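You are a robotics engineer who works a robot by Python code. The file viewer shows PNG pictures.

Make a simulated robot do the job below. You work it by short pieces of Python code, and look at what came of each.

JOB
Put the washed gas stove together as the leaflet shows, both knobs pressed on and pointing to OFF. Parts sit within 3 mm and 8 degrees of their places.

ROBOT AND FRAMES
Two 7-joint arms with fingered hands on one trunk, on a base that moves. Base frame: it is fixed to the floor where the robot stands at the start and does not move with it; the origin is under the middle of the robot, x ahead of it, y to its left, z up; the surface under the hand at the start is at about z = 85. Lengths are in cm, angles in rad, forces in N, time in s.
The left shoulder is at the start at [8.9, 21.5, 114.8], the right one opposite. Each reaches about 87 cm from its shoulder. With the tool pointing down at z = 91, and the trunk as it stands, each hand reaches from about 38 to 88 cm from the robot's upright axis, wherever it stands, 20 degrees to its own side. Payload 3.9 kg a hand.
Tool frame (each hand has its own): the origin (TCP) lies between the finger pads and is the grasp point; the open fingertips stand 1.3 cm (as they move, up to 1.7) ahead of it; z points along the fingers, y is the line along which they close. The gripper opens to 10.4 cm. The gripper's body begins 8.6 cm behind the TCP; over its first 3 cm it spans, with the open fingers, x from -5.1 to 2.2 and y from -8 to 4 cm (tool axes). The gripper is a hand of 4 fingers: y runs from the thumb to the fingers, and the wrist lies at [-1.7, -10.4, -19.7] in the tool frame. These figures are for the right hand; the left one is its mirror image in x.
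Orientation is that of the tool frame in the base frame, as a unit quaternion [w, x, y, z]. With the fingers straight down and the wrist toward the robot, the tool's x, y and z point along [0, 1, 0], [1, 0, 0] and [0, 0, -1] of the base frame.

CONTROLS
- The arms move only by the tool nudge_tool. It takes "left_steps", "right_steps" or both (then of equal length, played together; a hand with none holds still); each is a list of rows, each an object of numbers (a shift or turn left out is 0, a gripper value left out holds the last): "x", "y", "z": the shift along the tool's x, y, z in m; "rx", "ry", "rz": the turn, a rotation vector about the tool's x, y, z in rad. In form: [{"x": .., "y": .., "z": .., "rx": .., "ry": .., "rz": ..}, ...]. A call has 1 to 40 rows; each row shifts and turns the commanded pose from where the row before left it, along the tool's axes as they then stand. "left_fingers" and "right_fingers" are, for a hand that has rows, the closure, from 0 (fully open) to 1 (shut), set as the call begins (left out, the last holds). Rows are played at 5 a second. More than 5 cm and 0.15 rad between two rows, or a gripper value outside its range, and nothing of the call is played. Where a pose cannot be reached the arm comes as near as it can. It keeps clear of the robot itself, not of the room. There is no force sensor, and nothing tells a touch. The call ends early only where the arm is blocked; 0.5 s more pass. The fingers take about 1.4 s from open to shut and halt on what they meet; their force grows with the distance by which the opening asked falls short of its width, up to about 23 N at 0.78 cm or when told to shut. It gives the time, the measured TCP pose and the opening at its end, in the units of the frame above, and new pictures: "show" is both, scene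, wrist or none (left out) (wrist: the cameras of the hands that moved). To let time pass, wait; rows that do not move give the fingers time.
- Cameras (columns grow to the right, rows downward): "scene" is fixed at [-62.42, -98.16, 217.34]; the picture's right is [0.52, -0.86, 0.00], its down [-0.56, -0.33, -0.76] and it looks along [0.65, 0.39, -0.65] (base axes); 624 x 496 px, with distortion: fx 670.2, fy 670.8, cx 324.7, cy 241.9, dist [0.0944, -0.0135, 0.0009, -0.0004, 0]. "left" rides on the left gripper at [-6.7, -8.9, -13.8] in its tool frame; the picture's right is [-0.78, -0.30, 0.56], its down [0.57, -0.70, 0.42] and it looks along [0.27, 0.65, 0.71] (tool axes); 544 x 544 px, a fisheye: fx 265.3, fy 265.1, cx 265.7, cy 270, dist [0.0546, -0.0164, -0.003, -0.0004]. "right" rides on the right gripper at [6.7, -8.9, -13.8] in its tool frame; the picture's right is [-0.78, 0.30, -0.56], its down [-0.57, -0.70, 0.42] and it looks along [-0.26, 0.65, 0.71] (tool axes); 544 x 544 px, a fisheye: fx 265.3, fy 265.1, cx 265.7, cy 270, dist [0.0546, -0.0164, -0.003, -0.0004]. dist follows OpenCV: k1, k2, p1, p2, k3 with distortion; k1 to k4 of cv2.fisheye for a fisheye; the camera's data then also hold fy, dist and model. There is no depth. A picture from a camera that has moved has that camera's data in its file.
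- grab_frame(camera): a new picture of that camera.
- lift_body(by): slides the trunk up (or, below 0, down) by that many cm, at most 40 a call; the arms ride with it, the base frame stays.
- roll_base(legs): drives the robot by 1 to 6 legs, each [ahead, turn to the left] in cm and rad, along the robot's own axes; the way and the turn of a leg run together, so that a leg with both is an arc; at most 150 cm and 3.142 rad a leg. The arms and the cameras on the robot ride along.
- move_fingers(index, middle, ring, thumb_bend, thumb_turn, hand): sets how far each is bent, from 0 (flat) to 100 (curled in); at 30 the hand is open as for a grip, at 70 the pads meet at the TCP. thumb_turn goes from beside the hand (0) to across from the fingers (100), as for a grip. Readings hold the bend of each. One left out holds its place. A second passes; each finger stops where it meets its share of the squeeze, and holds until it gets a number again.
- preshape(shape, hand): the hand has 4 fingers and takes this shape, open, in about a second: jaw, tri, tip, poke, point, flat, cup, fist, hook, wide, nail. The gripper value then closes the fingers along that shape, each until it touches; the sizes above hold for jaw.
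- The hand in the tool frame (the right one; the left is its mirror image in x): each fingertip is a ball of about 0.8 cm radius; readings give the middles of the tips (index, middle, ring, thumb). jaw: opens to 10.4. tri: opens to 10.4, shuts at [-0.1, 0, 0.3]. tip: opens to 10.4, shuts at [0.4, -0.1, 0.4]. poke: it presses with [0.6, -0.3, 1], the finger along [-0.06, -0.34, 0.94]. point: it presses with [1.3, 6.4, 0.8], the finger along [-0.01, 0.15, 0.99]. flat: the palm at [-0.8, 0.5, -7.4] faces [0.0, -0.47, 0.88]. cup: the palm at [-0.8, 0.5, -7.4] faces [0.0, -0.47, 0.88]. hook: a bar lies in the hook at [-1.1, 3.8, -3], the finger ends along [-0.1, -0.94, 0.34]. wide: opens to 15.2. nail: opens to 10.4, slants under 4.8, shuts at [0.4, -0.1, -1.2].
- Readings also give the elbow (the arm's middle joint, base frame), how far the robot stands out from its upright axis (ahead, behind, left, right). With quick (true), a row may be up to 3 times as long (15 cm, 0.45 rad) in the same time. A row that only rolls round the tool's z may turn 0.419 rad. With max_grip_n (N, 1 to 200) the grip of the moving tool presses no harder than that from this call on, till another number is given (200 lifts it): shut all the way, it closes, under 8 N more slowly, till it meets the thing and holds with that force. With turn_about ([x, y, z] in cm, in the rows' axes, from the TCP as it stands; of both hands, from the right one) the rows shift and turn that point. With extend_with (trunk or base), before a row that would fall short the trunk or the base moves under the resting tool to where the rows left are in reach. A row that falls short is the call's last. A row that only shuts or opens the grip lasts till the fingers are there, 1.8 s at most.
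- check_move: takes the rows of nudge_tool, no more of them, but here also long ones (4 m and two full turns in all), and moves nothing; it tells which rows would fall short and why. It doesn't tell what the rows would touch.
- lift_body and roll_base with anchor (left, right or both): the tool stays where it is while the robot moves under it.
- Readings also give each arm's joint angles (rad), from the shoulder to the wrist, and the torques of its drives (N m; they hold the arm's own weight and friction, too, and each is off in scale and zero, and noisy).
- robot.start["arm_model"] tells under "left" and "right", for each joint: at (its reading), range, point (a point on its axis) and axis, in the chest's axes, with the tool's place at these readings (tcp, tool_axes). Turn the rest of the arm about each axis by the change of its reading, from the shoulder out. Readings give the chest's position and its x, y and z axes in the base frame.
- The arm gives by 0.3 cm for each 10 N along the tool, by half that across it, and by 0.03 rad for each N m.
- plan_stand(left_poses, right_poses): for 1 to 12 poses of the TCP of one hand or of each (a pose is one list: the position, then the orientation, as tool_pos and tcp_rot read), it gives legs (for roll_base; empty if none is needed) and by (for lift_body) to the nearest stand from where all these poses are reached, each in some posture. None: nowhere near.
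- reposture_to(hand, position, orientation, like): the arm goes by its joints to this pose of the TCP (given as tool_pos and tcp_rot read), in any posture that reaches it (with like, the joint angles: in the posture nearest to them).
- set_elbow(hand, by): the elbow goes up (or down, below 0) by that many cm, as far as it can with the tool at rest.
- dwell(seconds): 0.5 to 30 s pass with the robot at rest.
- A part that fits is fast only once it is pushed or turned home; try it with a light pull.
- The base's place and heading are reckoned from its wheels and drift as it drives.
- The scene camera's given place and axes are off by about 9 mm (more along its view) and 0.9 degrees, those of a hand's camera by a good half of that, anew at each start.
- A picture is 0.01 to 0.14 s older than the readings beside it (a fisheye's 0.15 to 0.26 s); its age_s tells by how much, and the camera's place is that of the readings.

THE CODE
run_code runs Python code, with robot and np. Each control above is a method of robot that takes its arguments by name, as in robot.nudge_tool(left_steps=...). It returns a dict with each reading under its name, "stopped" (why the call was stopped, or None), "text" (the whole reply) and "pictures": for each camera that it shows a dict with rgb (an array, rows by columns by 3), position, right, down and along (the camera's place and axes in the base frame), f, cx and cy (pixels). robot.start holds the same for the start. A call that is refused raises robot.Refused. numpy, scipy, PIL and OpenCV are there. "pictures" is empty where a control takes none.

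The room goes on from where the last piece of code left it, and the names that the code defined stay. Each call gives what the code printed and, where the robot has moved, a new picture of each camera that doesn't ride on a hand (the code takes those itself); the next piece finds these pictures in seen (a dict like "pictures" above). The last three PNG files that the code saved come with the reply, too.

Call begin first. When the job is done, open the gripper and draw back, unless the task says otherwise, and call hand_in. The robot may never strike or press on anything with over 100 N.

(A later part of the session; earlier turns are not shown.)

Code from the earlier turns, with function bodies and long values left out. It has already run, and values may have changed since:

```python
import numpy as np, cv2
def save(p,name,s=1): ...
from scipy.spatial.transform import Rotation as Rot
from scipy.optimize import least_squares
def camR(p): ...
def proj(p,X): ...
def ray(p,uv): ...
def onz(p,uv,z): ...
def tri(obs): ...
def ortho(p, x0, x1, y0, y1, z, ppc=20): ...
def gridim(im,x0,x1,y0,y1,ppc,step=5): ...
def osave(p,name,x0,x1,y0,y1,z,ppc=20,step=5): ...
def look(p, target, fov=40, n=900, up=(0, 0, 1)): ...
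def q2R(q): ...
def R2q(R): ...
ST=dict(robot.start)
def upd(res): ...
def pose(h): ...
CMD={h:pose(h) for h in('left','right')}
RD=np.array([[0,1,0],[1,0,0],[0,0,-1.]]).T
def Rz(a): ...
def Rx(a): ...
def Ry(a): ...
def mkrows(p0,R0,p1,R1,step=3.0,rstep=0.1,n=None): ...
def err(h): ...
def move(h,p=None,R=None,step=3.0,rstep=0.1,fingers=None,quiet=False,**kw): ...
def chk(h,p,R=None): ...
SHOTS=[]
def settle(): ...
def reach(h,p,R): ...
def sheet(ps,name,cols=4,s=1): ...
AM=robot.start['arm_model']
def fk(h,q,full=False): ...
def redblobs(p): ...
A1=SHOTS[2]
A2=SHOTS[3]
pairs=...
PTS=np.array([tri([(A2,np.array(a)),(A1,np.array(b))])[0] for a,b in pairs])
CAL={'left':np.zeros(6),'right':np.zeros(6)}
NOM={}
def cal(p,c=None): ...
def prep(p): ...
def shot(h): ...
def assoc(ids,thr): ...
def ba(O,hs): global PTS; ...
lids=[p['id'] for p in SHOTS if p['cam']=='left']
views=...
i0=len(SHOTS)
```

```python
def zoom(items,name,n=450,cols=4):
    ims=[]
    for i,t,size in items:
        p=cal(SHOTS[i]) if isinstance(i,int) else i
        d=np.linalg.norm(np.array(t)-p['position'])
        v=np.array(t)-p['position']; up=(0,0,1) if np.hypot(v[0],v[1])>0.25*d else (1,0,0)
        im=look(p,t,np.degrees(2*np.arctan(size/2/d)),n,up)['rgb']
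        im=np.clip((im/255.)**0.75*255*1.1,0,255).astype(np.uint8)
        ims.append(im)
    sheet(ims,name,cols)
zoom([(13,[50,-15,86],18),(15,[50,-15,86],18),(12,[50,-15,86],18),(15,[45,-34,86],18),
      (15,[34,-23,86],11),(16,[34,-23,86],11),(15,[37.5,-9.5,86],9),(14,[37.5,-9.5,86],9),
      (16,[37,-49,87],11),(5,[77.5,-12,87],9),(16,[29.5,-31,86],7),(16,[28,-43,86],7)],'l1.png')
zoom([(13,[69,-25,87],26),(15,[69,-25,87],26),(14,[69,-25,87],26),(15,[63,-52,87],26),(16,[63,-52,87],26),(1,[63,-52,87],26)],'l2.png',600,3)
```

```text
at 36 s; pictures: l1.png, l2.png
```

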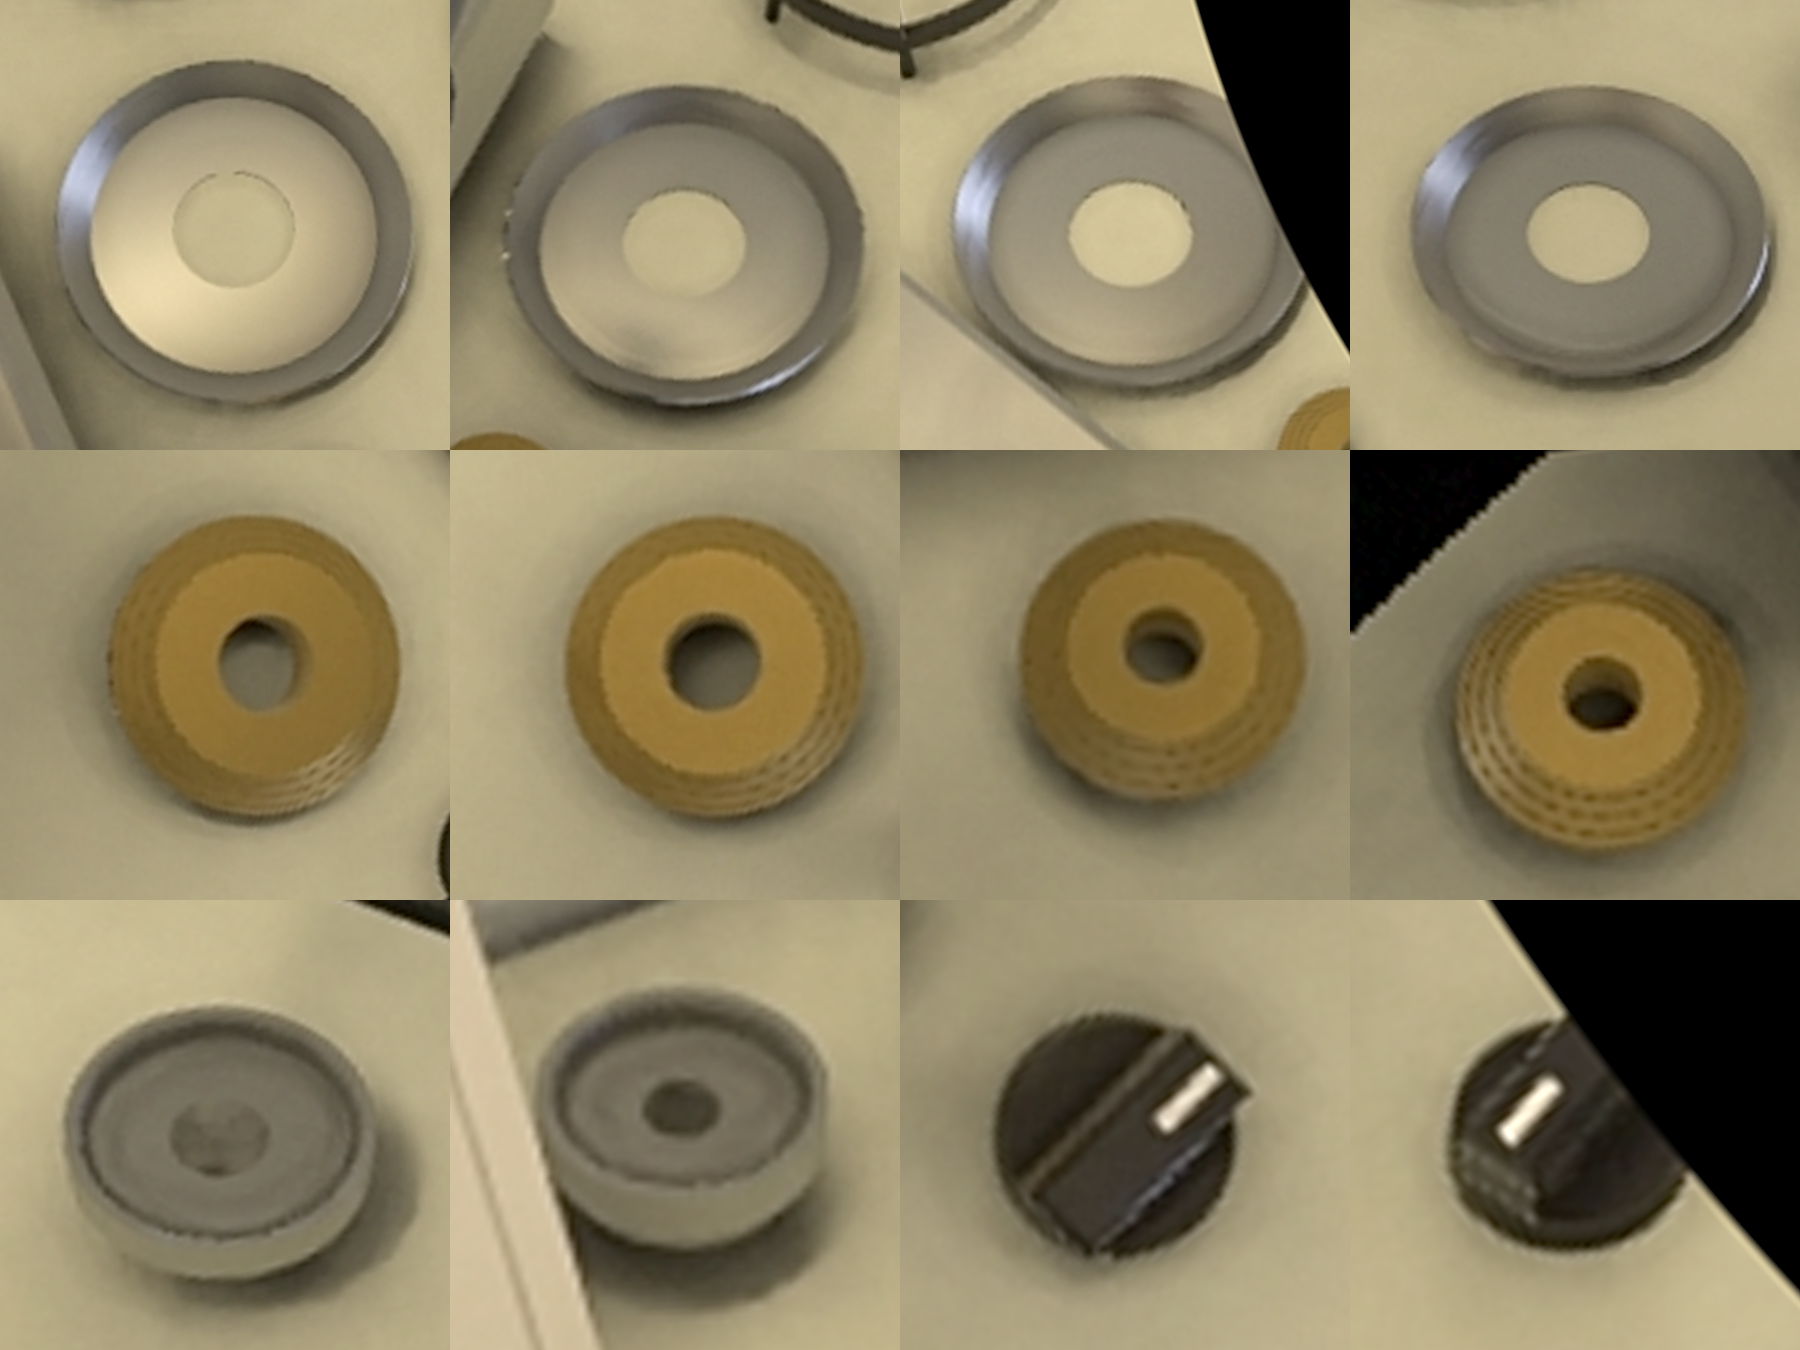

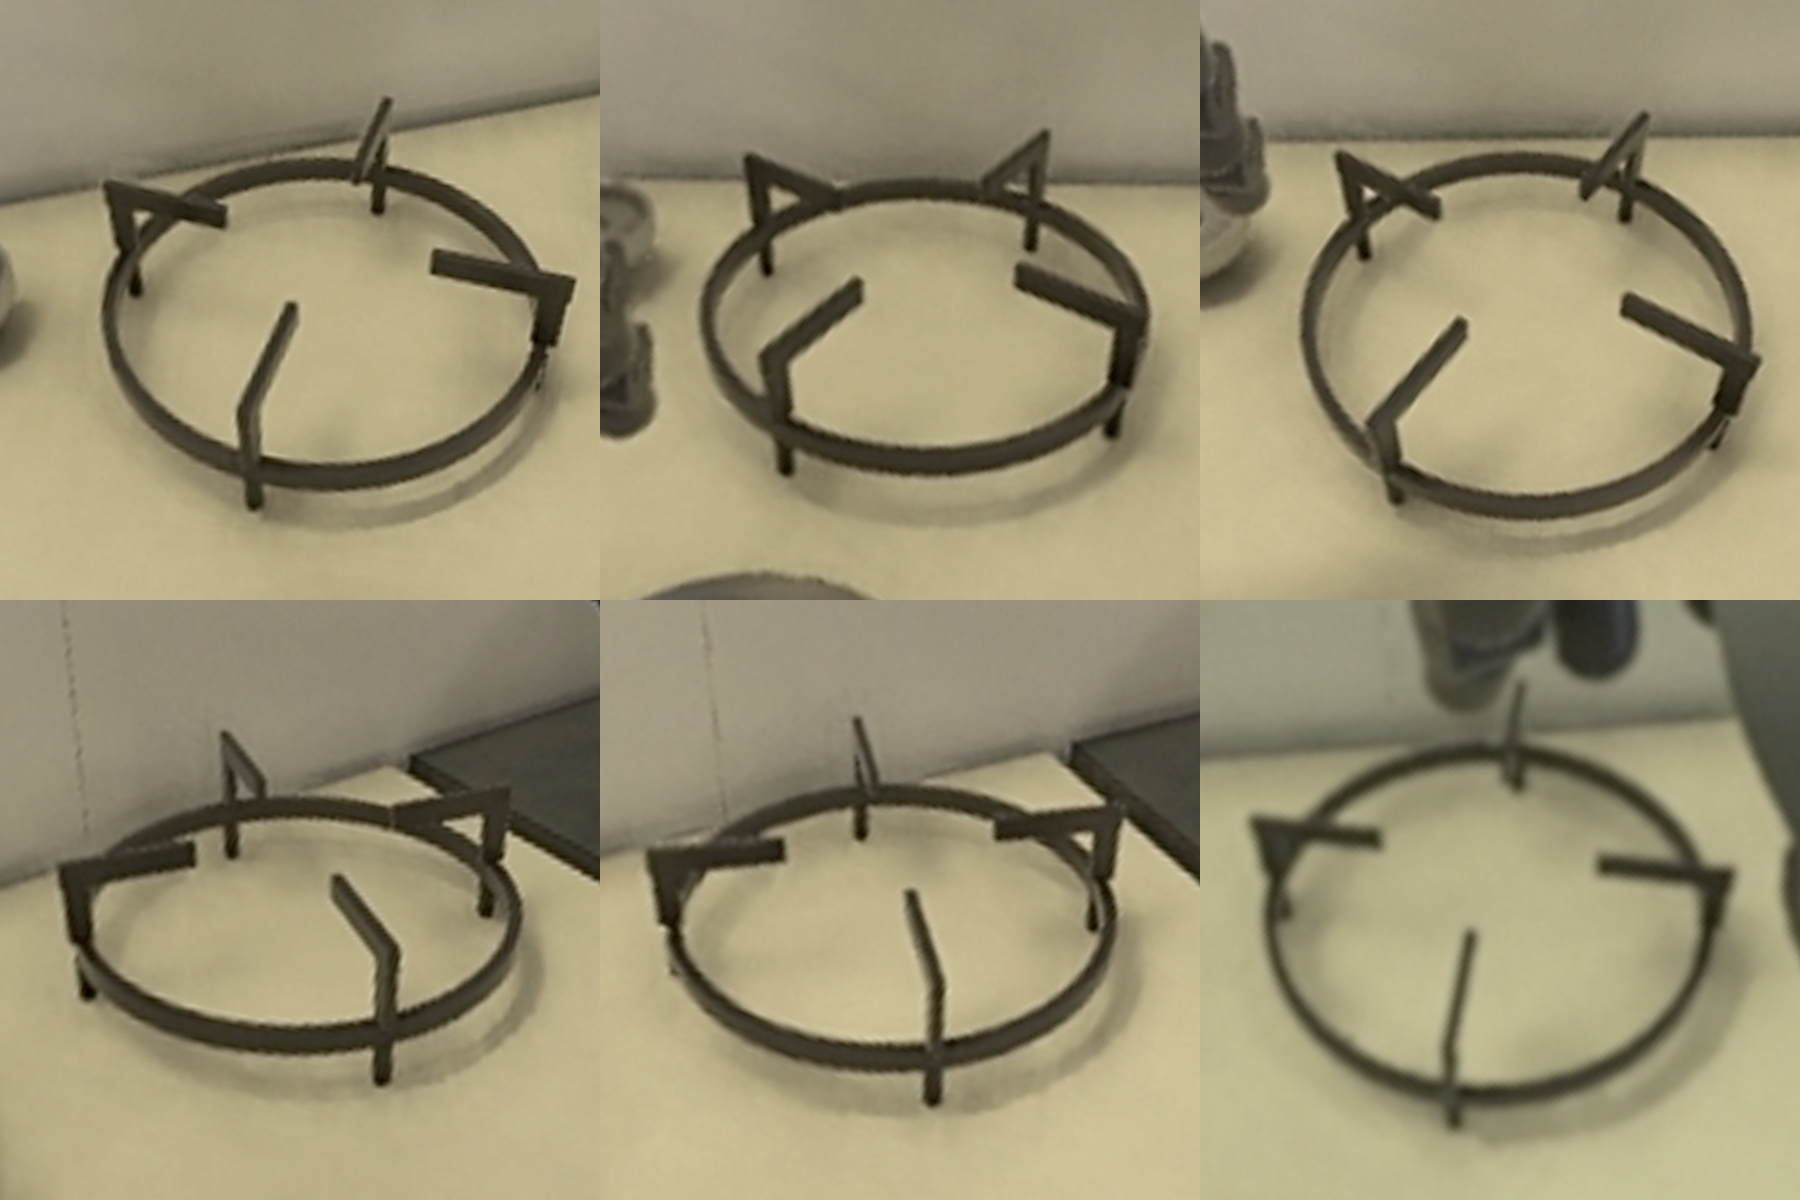

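```python
move('left',[45,10,114],RD); move('left',[45,48,114],Rz(20)@RD)
print(ST['left_joint angles'])
views=[([45,-25,110],RD),([55,-15,106],Rz(0)@RD),([52,0,106],Rz(10)@RD),([44,10,104],Rz(0)@RD),([40,12,106],Rz(35)@RD),([46,12,108],Rz(50)@Ry(15)@RD),([46,14,108],Rz(-20)@RD),([48,10,108],Rz(10)@Rx(20)@RD),([42,8,108],Rz(10)@Ry(-15)@RD),([40,-5,106],Rz(10)@RD)]
i0=len(SHOTS)
for p,R in views:
    ok,t=reach('right',p,R)
    if not ok: print('skip',p,t); continue
    move('right',p,R); settle(); shot('right'); print(ST['right_joint angles'],ST['right_elbow'])
sheet(SHOTS[i0:],'r.png',4,0.8)
```

```text
left at [ 45.     9.89 113.9 ] err [ 0.   -0.11 -0.1 ] [-0.162  0.    -0.162] w 10.37
left at [ 45.06  48.03 113.9 ] err [ 0.06  0.03 -0.1 ] [-0.188  0.131 -0.209] w 10.37
[1.019, 2.32, -0.901, 1.772, -1.166, 1.096, -2.885]
right at [ 44.74 -24.98 109.82] err [-0.26  0.02 -0.18] [0.081 0.081 0.   ] w 10.39
[0.098, 1.778, 0.429, 2.464, 1.571, -1.365, 1.018] [10.04, -50.29, 120.04]
right at [ 54.88 -14.92 105.9 ] err [-0.12  0.08 -0.1 ] [0. 0. 0.] w 10.39
[-0.545, 2.532, 0.806, 2.133, 1.634, -0.838, 1.265] [17.83, -38.03, 133.92]
skip [52, 0, 106] right hand would fall short: row 3, 4 (row 3: joint 1, 2 at its end (1 is at the shoulder); short by 2.9 cm and 0.035 rad; another posture of the arm reaches the last pose; with extend_with the robot looks for a place from which the rows are in reach)
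right fingertips at the last pose, as now bent (base frame): [[57.5, 2.2, 105.6], [58.0, 0.0, 105.5], [58.4, -2.4, 105.9], [46.0, -1.0, 105.8]]
skip [44, 10, 104] right hand would fall short: row 3, 4, 5, 6 (row 3: joint 1, 2 at its end (1 is at the shoulder); short by 4.1 cm and 0.0 rad; another posture of the arm reaches the last pose; with extend_with the robot looks for a place from which the rows are in reach)
right fingertips at the last pose, as now bent (base frame): [[49.8, 11.2, 103.6], [49.9, 8.9, 103.5], [49.9, 6.5, 103.9], [37.9, 10.0, 103.8]]
skip [40, 12, 106] right hand would fall short: row 4, 5, 6, 7 (row 4: joint 1, 2 at its end (1 is at the shoulder); short by 2.9 cm and 0.052 rad; another posture of the arm reaches the last pose; with extend_with the robot looks for a place from which the rows are in reach)
right fingertips at the last pose, as now bent (base frame): [[44.1, 16.4, 105.6], [45.5, 14.6, 105.5], [46.9, 12.6, 105.9], [35.0, 8.6, 105.8]]
skip [46, 12, 108] right hand would fall short: row 3, 4, 5, 6, 7 (row 3: joint 1, 2 at its end (1 is at the shoulder); short by 3.1 cm and 0.105 rad; another posture of the arm reaches the last pose; with extend_with the robot looks for a place from which the rows are in reach)
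right fingertips at the last pose, as now bent (base frame): [[48.6, 17.1, 106.1], [50.4, 15.7, 106.0], [52.3, 14.2, 106.4], [42.2, 7.6, 109.4]]
skip [46, 14, 108] right hand would fall short: row 2, 3, 4, 5, 6, 7 (row 2: joint 1, 2 at its end (1 is at the shoulder); short by 1.3 cm and 0.017 rad; another posture of the arm reaches the last pose; with extend_with the robot looks for a place from which the rows are in reach)
right fingertips at the last pose, as now bent (base frame): [[51.9, 13.1, 107.7], [51.2, 10.9, 107.6], [50.4, 8.7, 108.0], [40.3, 16.1, 107.9]]
skip [48, 10, 108] right hand would fall short: row 4, 5, 6 (row 4: joint 1, 2 at its end (1 is at the shoulder); short by 4.3 cm and 0.07 rad; another posture of the arm reaches the last pose; with extend_with the robot looks for a place from which the rows are in reach)
right fingertips at the last pose, as now bent (base frame): [[53.5, 12.2, 108.0], [54.0, 10.2, 107.2], [54.4, 7.8, 106.7], [42.0, 9.0, 107.8]]
skip [42, 8, 108] right hand would fall short: row 4, 5, 6 (row 4: joint 2 at its end (1 is at the shoulder); short by 3.2 cm and 0.035 rad; another posture of the arm reaches the last pose; with extend_with the robot looks for a place from which the rows are in reach)
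right fingertips at the last pose, as now bent (base frame): [[47.4, 10.2, 109.2], [47.9, 7.9, 109.1], [48.2, 5.6, 109.5], [36.2, 7.0, 106.3]]
skip [40, -5, 106] right hand would fall short: row 4 (row 4: joint 4 at its end (1 is at the shoulder); short by 0.9 cm and 0.0 rad; another posture of the arm reaches the last pose; with extend_with the robot looks for a place from which the rows are in reach)
right fingertips at the last pose, as now bent (base frame): [[45.5, -2.8, 105.6], [46.0, -5.0, 105.5], [46.4, -7.4, 105.9], [34.0, -6.0, 105.8]]
at 47 s; pictures: scene, r.png
```

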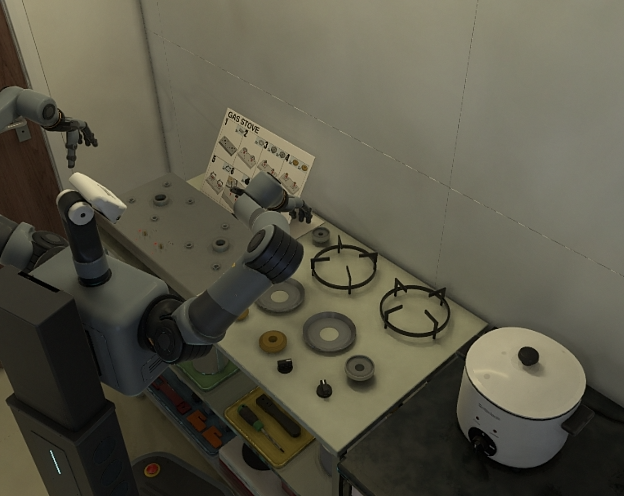

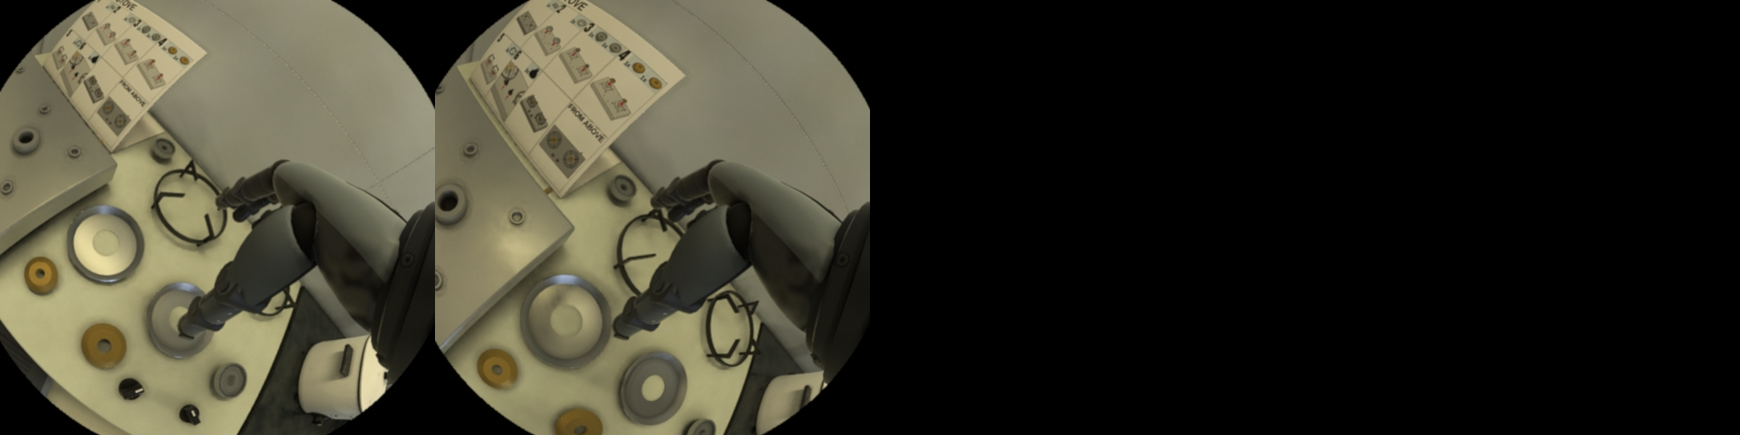

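```python
def _rot(a,t):
    K=np.array([[0,-a[2],a[1]],[a[2],0,-a[0]],[-a[1],a[0],0]]); return np.eye(3)+np.sin(t)*K+(1-np.cos(t))*K@K
AMN={h:dict(ax=np.array(AM[h]['axis'])/np.linalg.norm(AM[h]['axis'],axis=1)[:,None],pt=np.array(AM[h]['point']),at=np.array(AM[h]['at']),rg=np.array(AM[h]['range']),tcp=np.array(AM[h]['tcp']),ta=np.array(AM[h]['tool_axes']).T) for h in AM}
def fk2(h,q,dz=0,chest=None):
    m=AMN[h];R=np.eye(3);t=np.zeros(3);pts=[];axs=[]
    for i in range(7):
        a=m['ax'][i];p=m['pt'][i]
        pts.append(R@p+t);axs.append(R@a)
        Ri=_rot(a,q[i]-m['at'][i]); t=t+R@(p-Ri@p);R=R@Ri
    if chest is None: C=np.array(ST['chest axes']).T;c=np.array(ST['chest position'])+[0,0,dz]
    else: c,C=chest
    return C@(R@m['tcp']+t)+c,C@R@m['ta'],np.array(pts)@C.T+c,np.array(axs)@C.T
def ik(h,p,R,q0,dz=0,chest=None,it=80,center=0.3):
    m=AMN[h];q=np.array(q0,float);lo,hi=m['rg'].T;mid=(lo+hi)/2;half=(hi-lo)/2
    for k in range(it):
        P,RR,pts,axs=fk2(h,q,dz,chest)
        e=np.r_[(p-P)/30,Rot.from_matrix(R@RR.T).as_rotvec()]
        J=np.r_[np.cross(axs,P-pts).T/30,axs.T]
        Ji=J.T@np.linalg.inv(J@J.T+1e-3*np.eye(6))
        u=(q-mid)/half
        g=-center*u**5*(k<it-10)
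        dq=Ji@e+(np.eye(7)-Ji@J)@g
        dq*=min(1,0.4/(np.abs(dq).max()+1e-9))
        q=np.clip(q+dq,lo,hi)
    P,RR,pts,axs=fk2(h,q,dz,chest)
    e=np.linalg.norm(p-P)+30*np.linalg.norm(Rot.from_matrix(R@RR.T).as_rotvec())
    return q,e,np.minimum(q-lo,hi-q).min(),pts
rng=np.random.default_rng(0)
def iks(h,p,R,dz=0,n=16,show=True,chest=None):
    m=AMN[h];S=[]
    for k in range(n):
        q0=rng.uniform(m['rg'][:,0]*0.7,m['rg'][:,1]*0.7)
        q,e,mg,pts=ik(h,np.array(p,float),R,q0,dz,chest)
        if e<0.2 and not any(np.abs(q-s[0]).max()<0.5 for s in S): S.append((q,mg,pts[3]))
    S.sort(key=lambda s:-s[1])
    if show:
        for s in S: print('  ',s[0].round(2),'margin',round(s[1],2),'elbow',s[2].round(0))
    return S
for dz in(0,12):
  for p,R in [([52,6,96],Rz(10)@RD),([50,-15,86],RD),([30,-43,87],RD),([77,-12,88],RD),([63,-52,88],Rz(-20)@RD),([60,36,96],Rz(45)@RD),([43,20,96],Rz(-15)@RD)]:
    print(dz,p); iks('right',p,R,dz,10)
```

```text
0 [52, 6, 96]
   [ 1.87  0.78 -1.59  1.76 -1.84  1.12 -1.81] margin 0.75 elbow [ 35. -29. 126.]
   [ 1.35  0.71 -1.23  2.09  0.85 -1.52  1.47] margin 0.42 elbow [ 36. -32. 112.]
0 [50, -15, 86]
   [ 0.16  0.3  -0.43  2.26  0.02 -1.7   0.56] margin 0.26 elbow [ 15. -29.  85.]
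   [ 0.42  0.98 -0.73  2.35  0.44 -1.49  1.14] margin 0.16 elbow [ 20. -44.  98.]
0 [30, -43, 87]
   [-0.52  0.31  0.95  2.32 -2.08  1.57  2.67] margin 0.2 elbow [ -7. -32.  89.]
   [ 1.89  0.23  2.17  2.32 -1.06 -1.56 -2.22] margin 0.19 elbow [ 37. -20. 122.]
0 [77, -12, 88]
   [ 1.2   0.61 -1.1   1.17  0.84 -1.08  0.88] margin 0.93 elbow [ 36. -31. 107.]
   [ 0.97  0.09 -0.18  1.01  0.09 -1.29  0.39] margin 0.49 elbow [ 34. -20.  98.]
   [ 1.75 -0.4   2.11  1.21  1.96  0.82  2.44] margin 0.0 elbow [ 33.  -5. 112.]
0 [63, -52, 88]
   [ 0.57  1.44 -0.69  1.57  1.07 -0.91  0.76] margin 0.94 elbow [ 17. -50. 110.]
   [1.54 0.06 2.05 1.56 2.28 1.09 1.92] margin 0.46 elbow [ 38. -18. 111.]
   [-1.15  2.51  0.49  1.43  1.75 -0.32  0.86] margin 0.0 elbow [ 23. -42. 125.]
0 [60, 36, 96]
0 [43, 20, 96]
   [ 2.18  0.18 -1.66  1.4  -1.57  1.4  -1.23] margin 0.58 elbow [ 32. -11. 129.]
   [ 2.04  0.22 -1.57  1.8   1.39 -1.53  2.26] margin 0.47 elbow [ 34. -13. 126.]
12 [52, 6, 96]
   [ 1.75  0.64 -1.74  1.72 -2.08  1.   -1.61] margin 0.79 elbow [ 37. -27. 133.]
   [ 0.74  0.39 -1.03  1.93  0.26 -1.58  1.13] margin 0.43 elbow [ 29. -28. 105.]
12 [50, -15, 86]
   [ 0.02  0.44 -0.56  2.07 -0.03 -1.32  0.71] margin 0.44 elbow [ 10. -33.  98.]
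   [ 0.6   1.1  -1.24  2.15  0.24 -1.13  1.47] margin 0.36 elbow [ 21. -45. 113.]
   [ 1.12  1.18 -1.49  2.   -2.51  0.98 -1.7 ] margin 0.35 elbow [ 28. -44. 123.]
12 [30, -43, 87]
   [-0.59  0.1   0.76  2.15 -2.23  1.29  2.41] margin 0.36 elbow [ -8. -26. 100.]
   [ 1.38 -0.07  2.23  2.22 -0.5  -1.7  -2.02] margin 0.29 elbow [ 36. -16. 117.]
   [-0.41  2.32 -0.61  2.42  2.59  0.47 -0.56] margin 0.1 elbow [ 13. -45. 141.]
   [-0.67  0.17  0.44  2.42  0.67 -1.24 -0.33] margin 0.1 elbow [-10. -27. 101.]
   [-0.46  2.29 -0.79  2.12 -1.33 -0.45 -3.  ] margin 0.0 elbow [ 12. -46. 140.]
12 [77, -12, 88]
   [ 1.09  0.47 -1.19  0.94  0.75 -0.85  0.91] margin 0.87 elbow [ 35. -28. 114.]
   [ 0.91  0.2  -0.54  0.83  0.3  -0.98  0.58] margin 0.6 elbow [ 33. -23. 109.]
   [ 1.32  0.49 -1.54  0.57 -1.71  0.65 -2.64] margin 0.36 elbow [ 37. -26. 120.]
   [ 1.48 -0.35  2.06  1.    2.06  0.63  2.44] margin 0.05 elbow [ 33.  -8. 118.]
12 [63, -52, 88]
   [ 0.35  1.03 -0.39  1.37  0.73 -0.9   0.61] margin 1.11 elbow [ 18. -46. 111.]
   [ 0.5   0.3   0.49  1.26  0.09 -1.19 -0.07] margin 0.7 elbow [ 24. -31. 102.]
   [ 0.86  1.36 -1.27  1.05 -1.59  0.52 -2.81] margin 0.2 elbow [ 22. -48. 122.]
   [ 0.37  0.61  0.42  1.14 -2.68  1.1   3.  ] margin 0.0 elbow [ 20. -39. 104.]
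12 [60, 36, 96]
12 [43, 20, 96]
   [ 1.72  0.09 -1.68  1.72  1.08 -1.55  2.33] margin 0.45 elbow [ 36. -12. 127.]
   [ 1.98  0.02 -1.75  1.34 -1.76  1.32 -1.1 ] margin 0.42 elbow [ 34.  -8. 134.]
   [ 1.01 -0.08 -1.3   1.59  0.32 -1.95  1.84] margin 0.06 elbow [ 31. -13. 109.]
at 47 s; pictures: none, as the robot has not moved
```

```python
def sync(): 
    for h in('left','right'): CMD[h]=pose(h)
def lift(by):
    z0=ST['chest position'][2]
    r=upd(robot.lift_body(by=by)); dz=ST['chest position'][2]-z0
    for h in CMD: CMD[h]=(CMD[h][0]+[0,0,dz],CMD[h][1])
    print('chest',ST['chest position'],[err(h) for h in CMD])
def repost(h,p,R,like=None):
    kw={} if like is None else dict(like=[float(v) for v in like])
    r=upd(robot.reposture_to(hand=h,position=[float(v) for v in p],orientation=R2q(R),**kw))
    CMD[h]=(np.array(p,float),R); print(h,'at',pose(h)[0],err(h),ST[h+'_joint angles'],ST[h+'_elbow'])
lift(10)
S=iks('right',[52,-15,112],RD)
```

```text
chest [0.06, -0.01, 122.11] [(array([-0.07,  0.08,  0.2 ]), array([ 0.066,  0.094, -0.05 ])), (array([-0.1 ,  0.09, -0.01]), array([0.081, 0.081, 0.   ]))]
   [ 1.69  1.47 -1.39  2.04 -1.75  1.19 -2.11] margin 0.47 elbow [ 23. -45. 134.]
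   [ 1.25  1.42 -1.02  2.39  1.14 -1.38  1.32] margin 0.12 elbow [ 23. -47. 128.]
   [-0.68  2.46  0.87  1.9  -1.42  0.87 -2.18] margin 0.1 elbow [ 19. -40. 142.]
at 49 s; pictures: scene
```

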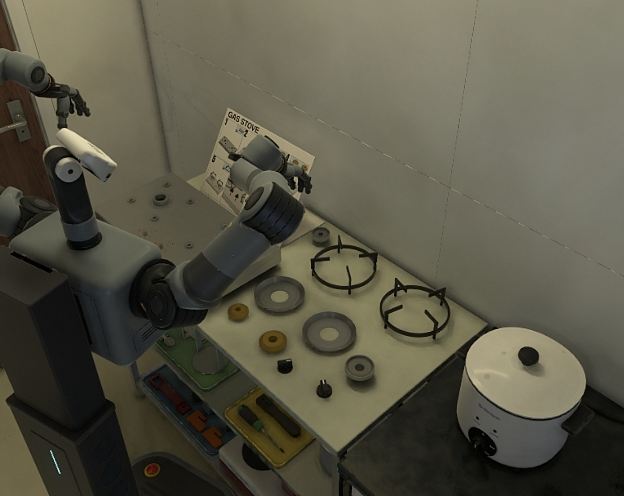

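```python
q,e,mg,pts=ik('right',np.array([55,-15,114.]),RD,[1.25,1.42,-1.02,2.39,1.14,-1.38,1.32]);print(q,e,mg)
repost('right',[55,-15,114],RD,q)
views=[([52,0,106],Rz(10)@RD),([48,12,104],Rz(0)@RD),([44,14,106],Rz(35)@RD),([48,14,108],Rz(50)@Ry(15)@RD),([50,16,108],Rz(-15)@RD),([50,12,108],Rz(10)@Rx(20)@RD),([48,10,108],Rz(10)@Ry(-20)@RD),([44,-2,104],Rz(10)@RD)]
i0=len(SHOTS)
for p,R in views:
    ok,t=reach('right',p,R)
    if not ok: print('skip',p,t); continue
    move('right',p,R); settle(); shot('right'); print(ST['right_joint angles'],ST['right_elbow'])
sheet(SHOTS[i0:],'r.png',4,0.8)
```

```text
[ 1.475  1.412 -1.21   2.278  1.217 -1.309  1.284] 3.617880481561819e-14 0.23496998705315963
right at [ 54.9  -14.88 113.89] (array([-0.1 ,  0.12, -0.11]), array([0.   , 0.324, 0.162])) [1.412, 1.395, -1.145, 2.274, 1.206, -1.335, 1.272] [24.35, -45.41, 129.94]
right at [ 52.07  -0.01 105.89] err [ 0.07 -0.01 -0.11] [-0.323 -0.028 -0.022] w 10.39
[1.442, 0.969, -1.342, 2.225, 0.942, -1.36, 1.482] [33.68, -37.37, 126.32]
right at [ 47.94  12.11 104.  ] err [-0.06  0.11  0.  ] [-0.162  0.    -0.162] w 10.39
[1.524, 0.501, -1.388, 2.016, 0.909, -1.625, 1.833] [37.56, -24.78, 123.95]
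right at [ 43.96  14.03 106.01] err [-0.04  0.03  0.01] [-0.155 -0.049  0.332] w 10.39
[1.522, 0.641, -1.354, 2.164, 0.941, -1.276, 1.337] [37.08, -28.49, 125.27]
right at [ 47.96  14.01 108.08] err [-0.04  0.01  0.08] [-0.304 -0.071  0.165] w 10.39
[1.611, 0.543, -1.253, 1.808, 1.426, -1.295, 0.747] [37.67, -25.12, 127.49]
right at [ 50.05  16.04 108.04] err [0.05 0.04 0.04] [ 0.042  0.321 -0.114] w 10.39
[1.733, 0.33, -1.389, 1.745, 1.134, -1.709, 2.009] [37.67, -18.02, 128.92]
right at [ 50.19  11.96 108.04] err [ 0.19 -0.04  0.04] [ 0.109  0.063 -0.021] w 10.39
[1.452, 0.78, -1.328, 2.136, 0.89, -1.164, 1.761] [36.23, -32.78, 125.26]
right at [ 48.16  10.02 108.17] err [0.16 0.02 0.17] [-0.141 -0.207 -0.223] w 10.39
[1.614, 0.681, -1.543, 2.267, 0.555, -1.548, 1.887] [37.13, -28.91, 127.56]
right at [ 44.09  -1.87 104.08] err [0.09 0.13 0.08] [0.    0.    0.066] w 10.39
[1.347, 1.073, -1.342, 2.513, 0.838, -1.45, 1.623] [31.49, -40.52, 124.6]
at 72 s; pictures: scene, r.png
```

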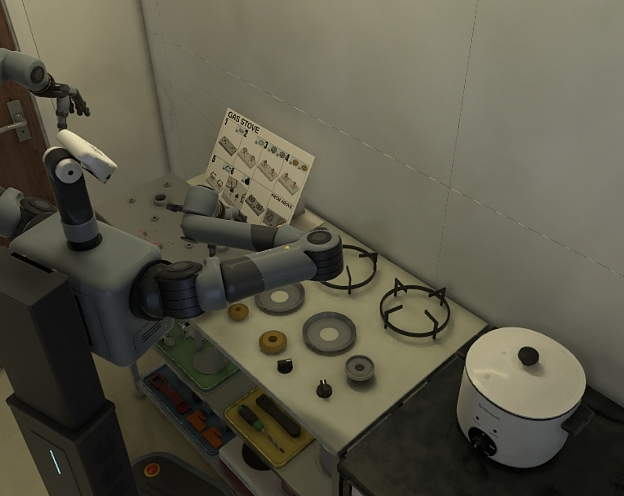

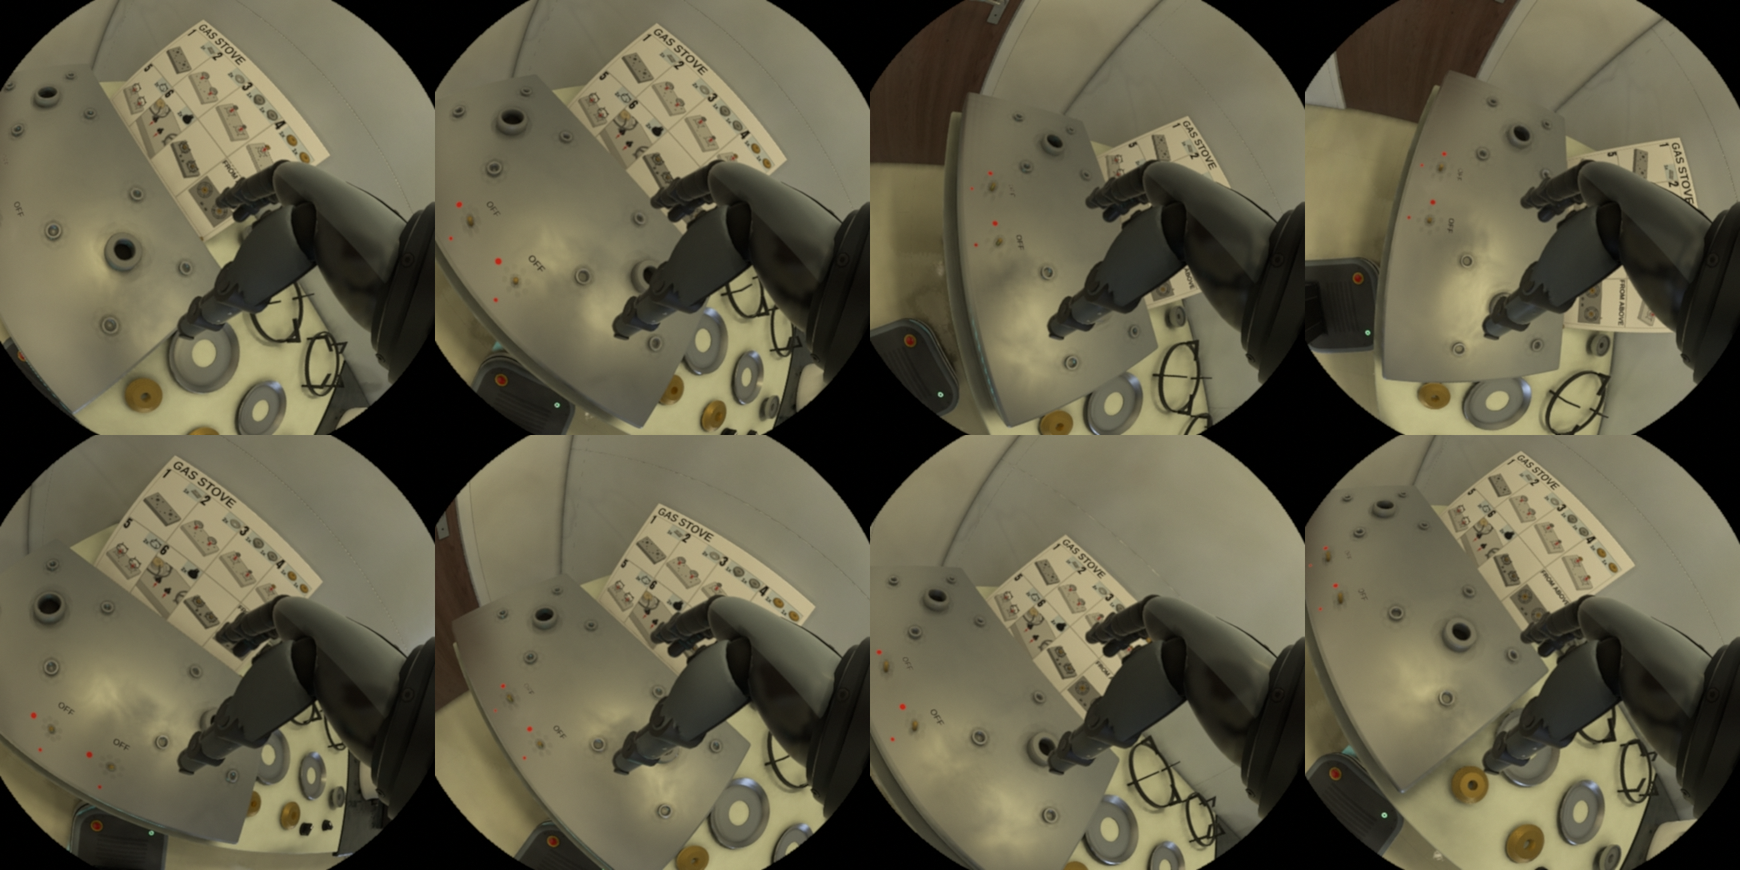

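```python
def redblobs(p):
    im=p['rgb'].astype(float); s=(im[...,0]-im[...,1])/(im[...,0]+im[...,1]+20)
    th=0.26 if p['cam']=='left' else 0.12
    m=((s>th)&(im[...,1]-im[...,2]<(0.35 if p['cam']=='left' else 0.52)*(im[...,0]-im[...,2]))).astype(np.uint8)
    n,lab,st,ce=cv2.connectedComponentsWithStats(m)
    out=[]
    red=(im[...,0]-im[...,1])
    for i in range(1,n):
        if st[i,4]>300: continue
        mm=cv2.dilate((lab==i).astype(np.uint8),np.ones((5,5)))>0
        ring=(cv2.dilate(mm.astype(np.uint8),np.ones((3,3)))>0)&~mm
        w=np.clip(red-np.median(red[ring])-3,0,None)*mm
        if w.sum()<60: continue
        yy,xx=np.nonzero(mm); ww=w[yy,xx]
        out.append([(xx*ww).sum()/ww.sum(),(yy*ww).sum()/ww.sum(),st[i,4]])
    return np.array(out).reshape(-1,3)
for p in SHOTS: p['red']=redblobs(p)
ids=[p['id'] for p in SHOTS]
O=assoc(ids,9); print(len(O))
ba(O,['left','right']);ba(assoc(ids,3),['left','right']);print(PTS)
```

```text
240
left [ 0.203 -0.028 -0.511] [ 0.276  0.545 -0.512] sd [0.079 0.078 0.099] [0.081 0.075 0.066]
right [-0.135  0.302  0.323] [ 0.208 -0.057 -0.332] sd [0.081 0.081 0.1  ] [0.089 0.087 0.067]
0 left 5 rms 0.38 0.07 [-0.028  0.006  0.036] [ 0.033 -0.057  0.038]
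1 right 2 rms 0.23 0.06 [0.004 0.007 0.01 ] [-0.039  0.022 -0.001]
2 left 12 rms 0.47 0.08 [0.019 0.046 0.042] [-0.08   0.034 -0.019]
3 left 14 rms 0.8 0.06 [-0.126 -0.017 -0.008] [ 0.021 -0.046 -0.125]
4 left 10 rms 0.23 0.1 [ 0.021 -0.031  0.055] [-0.003  0.023 -0.046]
5 left 6 rms 1.25 0.08 [ 0.074 -0.087 -0.089] [0.074 0.076 0.019]
6 left 12 rms 0.75 0.07 [ 0.002  0.094 -0.076] [-0.072 -0.008 -0.045]
7 left 14 rms 0.07 0.05 [-0.003  0.005 -0.015] [-0.003  0.005 -0.014]
8 left 10 rms 0.75 0.04 [-0.129  0.004 -0.003] [ 0.025 -0.054 -0.004]
9 left 12 rms 0.82 0.04 [ 0.027  0.061 -0.019] [-0.019  0.062  0.138]
10 left 14 rms 0.54 0.08 [-0.011 -0.027  0.152] [-0.034 -0.074 -0.053]
11 left 14 rms 0.22 0.05 [ 0.024  0.018 -0.012] [-0.026  0.005  0.039]
12 left 10 rms 0.14 0.04 [-0.01  -0.01   0.011] [0.017 0.011 0.031]
13 left 6 rms 0.4 0.05 [ 0.005 -0.036 -0.038] [ 0.042 -0.001  0.069]
15 left 1 rms 0.3 0.05 [ 0.015 -0.     0.01 ] [ 0.018  0.031 -0.025]
17 right 6 rms 0.53 0.07 [ 0.001 -0.029 -0.014] [ 0.093 -0.002  0.06 ]
18 right 10 rms 0.32 0.07 [-0.036 -0.009 -0.002] [ 0.009 -0.036 -0.022]
19 right 9 rms 0.32 0.09 [-0.024  0.015  0.015] [-0.03  -0.06   0.027]
20 right 13 rms 0.35 0.08 [-0.028 -0.017  0.092] [-0.046 -0.028  0.027]
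21 right 6 rms 0.44 0.04 [ 0.032 -0.011  0.018] [0.014 0.066 0.006]
22 right 5 rms 0.73 0.1 [ 0.057  0.004 -0.002] [-0.008  0.116 -0.136]
23 right 13 rms 0.62 0.07 [-0.037  0.023  0.045] [-0.057 -0.12  -0.034]
24 right 11 rms 0.43 0.06 [ 0.02  -0.028 -0.043] [0.066 0.055 0.006]
25 right 11 rms 0.4 0.07 [ 0.016  0.056 -0.099] [ 0.04  -0.001 -0.037]
26 right 14 rms 0.12 0.07 [ 0.001  0.007 -0.022] [-0.007 -0.009  0.042]
left [ 0.203 -0.028 -0.511] [ 0.276  0.545 -0.512] sd [0.079 0.078 0.099] [0.081 0.075 0.066]
right [-0.135  0.302  0.323] [ 0.208 -0.057 -0.332] sd [0.081 0.081 0.1  ] [0.089 0.087 0.067]
0 left 5 rms 0.38 0.07 [-0.028  0.006  0.036] [ 0.033 -0.057  0.038]
1 right 2 rms 0.23 0.06 [0.004 0.007 0.01 ] [-0.039  0.022 -0.001]
2 left 12 rms 0.47 0.08 [0.019 0.046 0.042] [-0.08   0.034 -0.019]
3 left 14 rms 0.8 0.06 [-0.126 -0.017 -0.008] [ 0.021 -0.046 -0.125]
4 left 10 rms 0.23 0.1 [ 0.021 -0.031  0.055] [-0.003  0.023 -0.046]
5 left 6 rms 1.25 0.08 [ 0.074 -0.087 -0.089] [0.074 0.076 0.019]
6 left 12 rms 0.75 0.07 [ 0.002  0.094 -0.076] [-0.072 -0.008 -0.045]
7 left 14 rms 0.07 0.05 [-0.003  0.005 -0.015] [-0.003  0.005 -0.014]
8 left 10 rms 0.75 0.04 [-0.129  0.004 -0.003] [ 0.025 -0.054 -0.004]
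9 left 12 rms 0.82 0.04 [ 0.027  0.061 -0.019] [-0.019  0.062  0.138]
10 left 14 rms 0.54 0.08 [-0.011 -0.027  0.152] [-0.034 -0.074 -0.053]
11 left 14 rms 0.22 0.05 [ 0.024  0.018 -0.012] [-0.026  0.005  0.039]
12 left 10 rms 0.14 0.04 [-0.01  -0.01   0.011] [0.017 0.011 0.031]
13 left 6 rms 0.4 0.05 [ 0.005 -0.036 -0.038] [ 0.042 -0.001  0.069]
15 left 1 rms 0.3 0.05 [ 0.015 -0.     0.01 ] [ 0.018  0.031 -0.025]
17 right 6 rms 0.53 0.07 [ 0.001 -0.029 -0.014] [ 0.093 -0.002  0.06 ]
18 right 10 rms 0.32 0.07 [-0.036 -0.009 -0.002] [ 0.009 -0.036 -0.022]
19 right 9 rms 0.32 0.09 [-0.024  0.015  0.015] [-0.03  -0.06   0.027]
20 right 13 rms 0.35 0.08 [-0.028 -0.017  0.092] [-0.046 -0.028  0.027]
21 right 6 rms 0.44 0.04 [ 0.032 -0.011  0.018] [0.014 0.066 0.006]
22 right 5 rms 0.73 0.1 [ 0.057  0.004 -0.002] [-0.008  0.116 -0.136]
23 right 13 rms 0.62 0.07 [-0.037  0.023  0.045] [-0.057 -0.12  -0.034]
24 right 11 rms 0.43 0.06 [ 0.02  -0.028 -0.043] [0.066 0.055 0.006]
25 right 11 rms 0.4 0.07 [ 0.016  0.056 -0.099] [ 0.04  -0.001 -0.037]
26 right 14 rms 0.12 0.07 [ 0.001  0.007 -0.022] [-0.007 -0.009  0.042]
[[ 77.669  -2.752 102.332]
 [ 79.242   1.182 103.186]
 [ 80.215   6.995 102.108]
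 [ 81.794  10.931 102.943]
 [ 82.796  16.731 101.976]
 [ 84.361  20.666 102.776]
 [ 76.127  19.315  89.7  ]
 [ 77.219  22.052  90.261]
 [ 79.042  28.185  90.482]
 [ 80.583  32.124  91.293]
 [ 45.427  31.35   92.477]
 [ 41.795  29.271  92.48 ]
 [ 43.218  23.249  92.502]
 [ 39.589  21.17   92.507]]
at 72 s; pictures: none, as the robot has not moved
```

```python
from scipy.ndimage import map_coordinates, gaussian_filter
HANDL=np.array([(0,255),(40,275),(110,230),(175,200),(200,210),(245,228),(268,255),(245,285),(222,290),(250,328),(268,360),(300,380),(312,415),(292,428),(250,410),(200,390),(150,340),(90,410),(80,450),(40,500),(0,500)],float)
def handmask(cam):
    m=np.zeros((544,544),np.uint8); P=HANDL.copy()
    if cam=='right': P[:,0]=531.4-P[:,0]; P[P[:,0]>530,0]=544
    cv2.fillPoly(m,[P.astype(np.int32)],1); m=cv2.dilate(m,np.ones((7,7)))
    yy,xx=np.mgrid[:544,:544]; m[np.hypot(xx-265.7,yy-270)>300]=1
    return m
HM={c:handmask(c) for c in('left','right')}
def circ(c,r,n=72,nrm=None):
    t=np.arange(n)*2*np.pi/n
    if nrm is None: u,v=np.array([1,0,0.]),np.array([0,1,0.])
    else:
        nrm=np.array(nrm,float)/np.linalg.norm(nrm); u=np.cross([0,1,0],nrm);u/=np.linalg.norm(u);v=np.cross(nrm,u)
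    return np.array(c)+r*(np.cos(t)[:,None]*u+np.sin(t)[:,None]*v)
def edges(p,X,Xo,w,sign=0,usemask=True,minc=2.0):
    uv=proj(p,X);t=np.roll(uv,-1,0)-np.roll(uv,1,0);n=np.c_[t[:,1],-t[:,0]];n/=np.linalg.norm(n,axis=1)[:,None]
    sg=np.sign(((proj(p,Xo)-uv)*n).sum(1));n*=sg[:,None]
    s=np.arange(-w-.5,w+.51,0.25)
    P=uv[:,None]+s[None,:,None]*n[:,None]
    im=p['rgb'].astype(float)
    V=np.stack([map_coordinates(im[...,k],[P[...,1],P[...,0]],order=3,mode='nearest') for k in range(3)],-1)
    G=V[:,4:]-V[:,:-4]; s2=s[2:-2]
    g=np.linalg.norm(G,axis=-1)/1.7 if sign==0 else sign*G.mean(-1)
    k=g.argmax(1);gm=g.max(1)
    ok=(gm>minc)&(k>0)&(k<len(s2)-1)&(uv.min(1)>3)&(uv.max(1)<(540 if p['cam']!='scene' else 620))
    if usemask and p['cam'] in HM:
        u=np.clip(uv.round().astype(int),0,543); ok&=HM[p['cam']][u[:,1],u[:,0]]==0
    kk=np.clip(k,1,len(s2)-2);i=np.arange(len(k));a,b,c=g[i,kk-1],g[i,kk],g[i,kk+1]
    off=s2[kk]+0.25*np.clip((a-c)/(2*(a-2*b+c)-1e-9),-1,1)
    return uv+off[:,None]*n,n,ok
def fitcirc(views,c,r,sign=0,ws=(4,2.5,1.5),fixz=False,fixr=False,arc=None,usemask=True,name='',tilt=False,quiet=False,sel=None):
    ps=[cal(SHOTS[v]) if isinstance(v,int) else v for v in views]
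    x=np.array([*c,r,0,0],float);free=np.array([1,1,not fixz,not fixr,tilt,tilt],bool)
    def C(x,dr=0): return circ(x[:3],x[3]+dr,72,(x[4],x[5],1))
    for w in ws:
        E=[]
        for p in ps:
            X=C(x);e,n,ok=edges(p,X,C(x,0.1),w,sign,usemask)
            if arc is not None:
                d=(X-x[:3])[:,:2]/x[3];v=(p['position']-x[:3])[:2];v=v/np.linalg.norm(v);dd=d@v
                ok&=(dd>-0.1) if arc=='near' else (dd<0.1)
            if sel is not None: ok&=sel(p,X)
            E.append((e,n,ok))
        def f(y):
            z=x.copy();z[free]=y
            return np.concatenate([(((proj(p,C(z))-e)*n).sum(1))[ok] for p,(e,n,ok) in zip(ps,E)])
        s=least_squares(f,x[free],loss='cauchy',f_scale=0.4);x[free]=s.x
    res=f(s.x)
    if not quiet: print(name,'c',x[:3].round(2),'r %.2f'%x[3],('tilt',np.degrees(x[4:]).round(1)) if tilt else '','n',[int(e[2].sum()) for e in E],'med %.2f'%np.median(np.abs(res)))
    return x
def overlay(p,target,size,curves,n=500):
    p=cal(SHOTS[p]) if isinstance(p,int) else p
    v=np.array(target)-p['position'];d=np.linalg.norm(v); up=(0,0,1) if np.hypot(v[0],v[1])>0.25*d else (1,0,0)
    q=look(p,target,np.degrees(2*np.arctan(size/2/d)),n,up)
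    im=np.clip((q['rgb']/255.)**0.75*255*1.1,0,255).astype(np.uint8).copy()
    cols=[(255,0,0),(0,255,0),(0,128,255),(255,255,0),(255,0,255),(0,255,255)]
    for k,X in enumerate(curves):
        for u in proj(q,np.array(X).reshape(-1,3)):
            if np.all(np.abs(u)<5000): cv2.circle(im,(int(round(u[0]*4)),int(round(u[1]*4))),4,cols[k%6],-1,cv2.LINE_AA,2)
    return im
v1=[0,1,2,12,13,14,15,17,18]
t1h=fitcirc(v1,[50.3,-15.3,85.1],2.5,name='tray1 hole',ws=(6,4,2,1.5))
t1b=fitcirc(v1,t1h[:3],5.75,name='tray1 floor')
t1o=fitcirc(v1,t1h[:3]+[0,0,1.2],7.1,name='tray1 rim')
v2=[1,14,15,16,18]
t2h=fitcirc(v2,[45,-34.5,85.1],2.5,name='tray2 hole',ws=(6,4,2,1.5))
t2b=fitcirc(v2,t2h[:3],5.75,name='tray2 floor')
t2o=fitcirc(v2,t2h[:3]+[0,0,1.2],7.1,name='tray2 rim')
sheet([overlay(i,t1h[:3],18,[circ(x[:3],x[3]) for x in(t1h,t1b,t1o)]) for i in(1,13,15,18)]+[overlay(i,t2h[:3],18,[circ(x[:3],x[3]) for x in(t2h,t2b,t2o)]) for i in(1,15,16,18)],'l.png',4)
```

```text
tray1 hole c [ 49.67 -15.52  85.14] r 2.48  n [59, 72, 64, 72, 70, 65, 70, 68, 68] med 0.32
tray1 floor c [ 49.68 -15.53  85.23] r 5.88  n [72, 65, 44, 59, 72, 72, 72, 72, 69] med 0.31
tray1 rim c [ 49.59 -15.56  86.45] r 7.13  n [65, 65, 34, 54, 65, 62, 70, 61, 56] med 0.40
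tray2 hole c [ 44.54 -34.75  85.18] r 2.46  n [71, 67, 72, 72, 72] med 0.19
tray2 floor c [ 44.54 -34.74  85.3 ] r 5.86  n [72, 35, 59, 72, 55] med 0.30
tray2 rim c [ 44.55 -34.77  86.35] r 7.15  n [65, 36, 67, 67, 70] med 0.21
at 72 s; pictures: l.png
```

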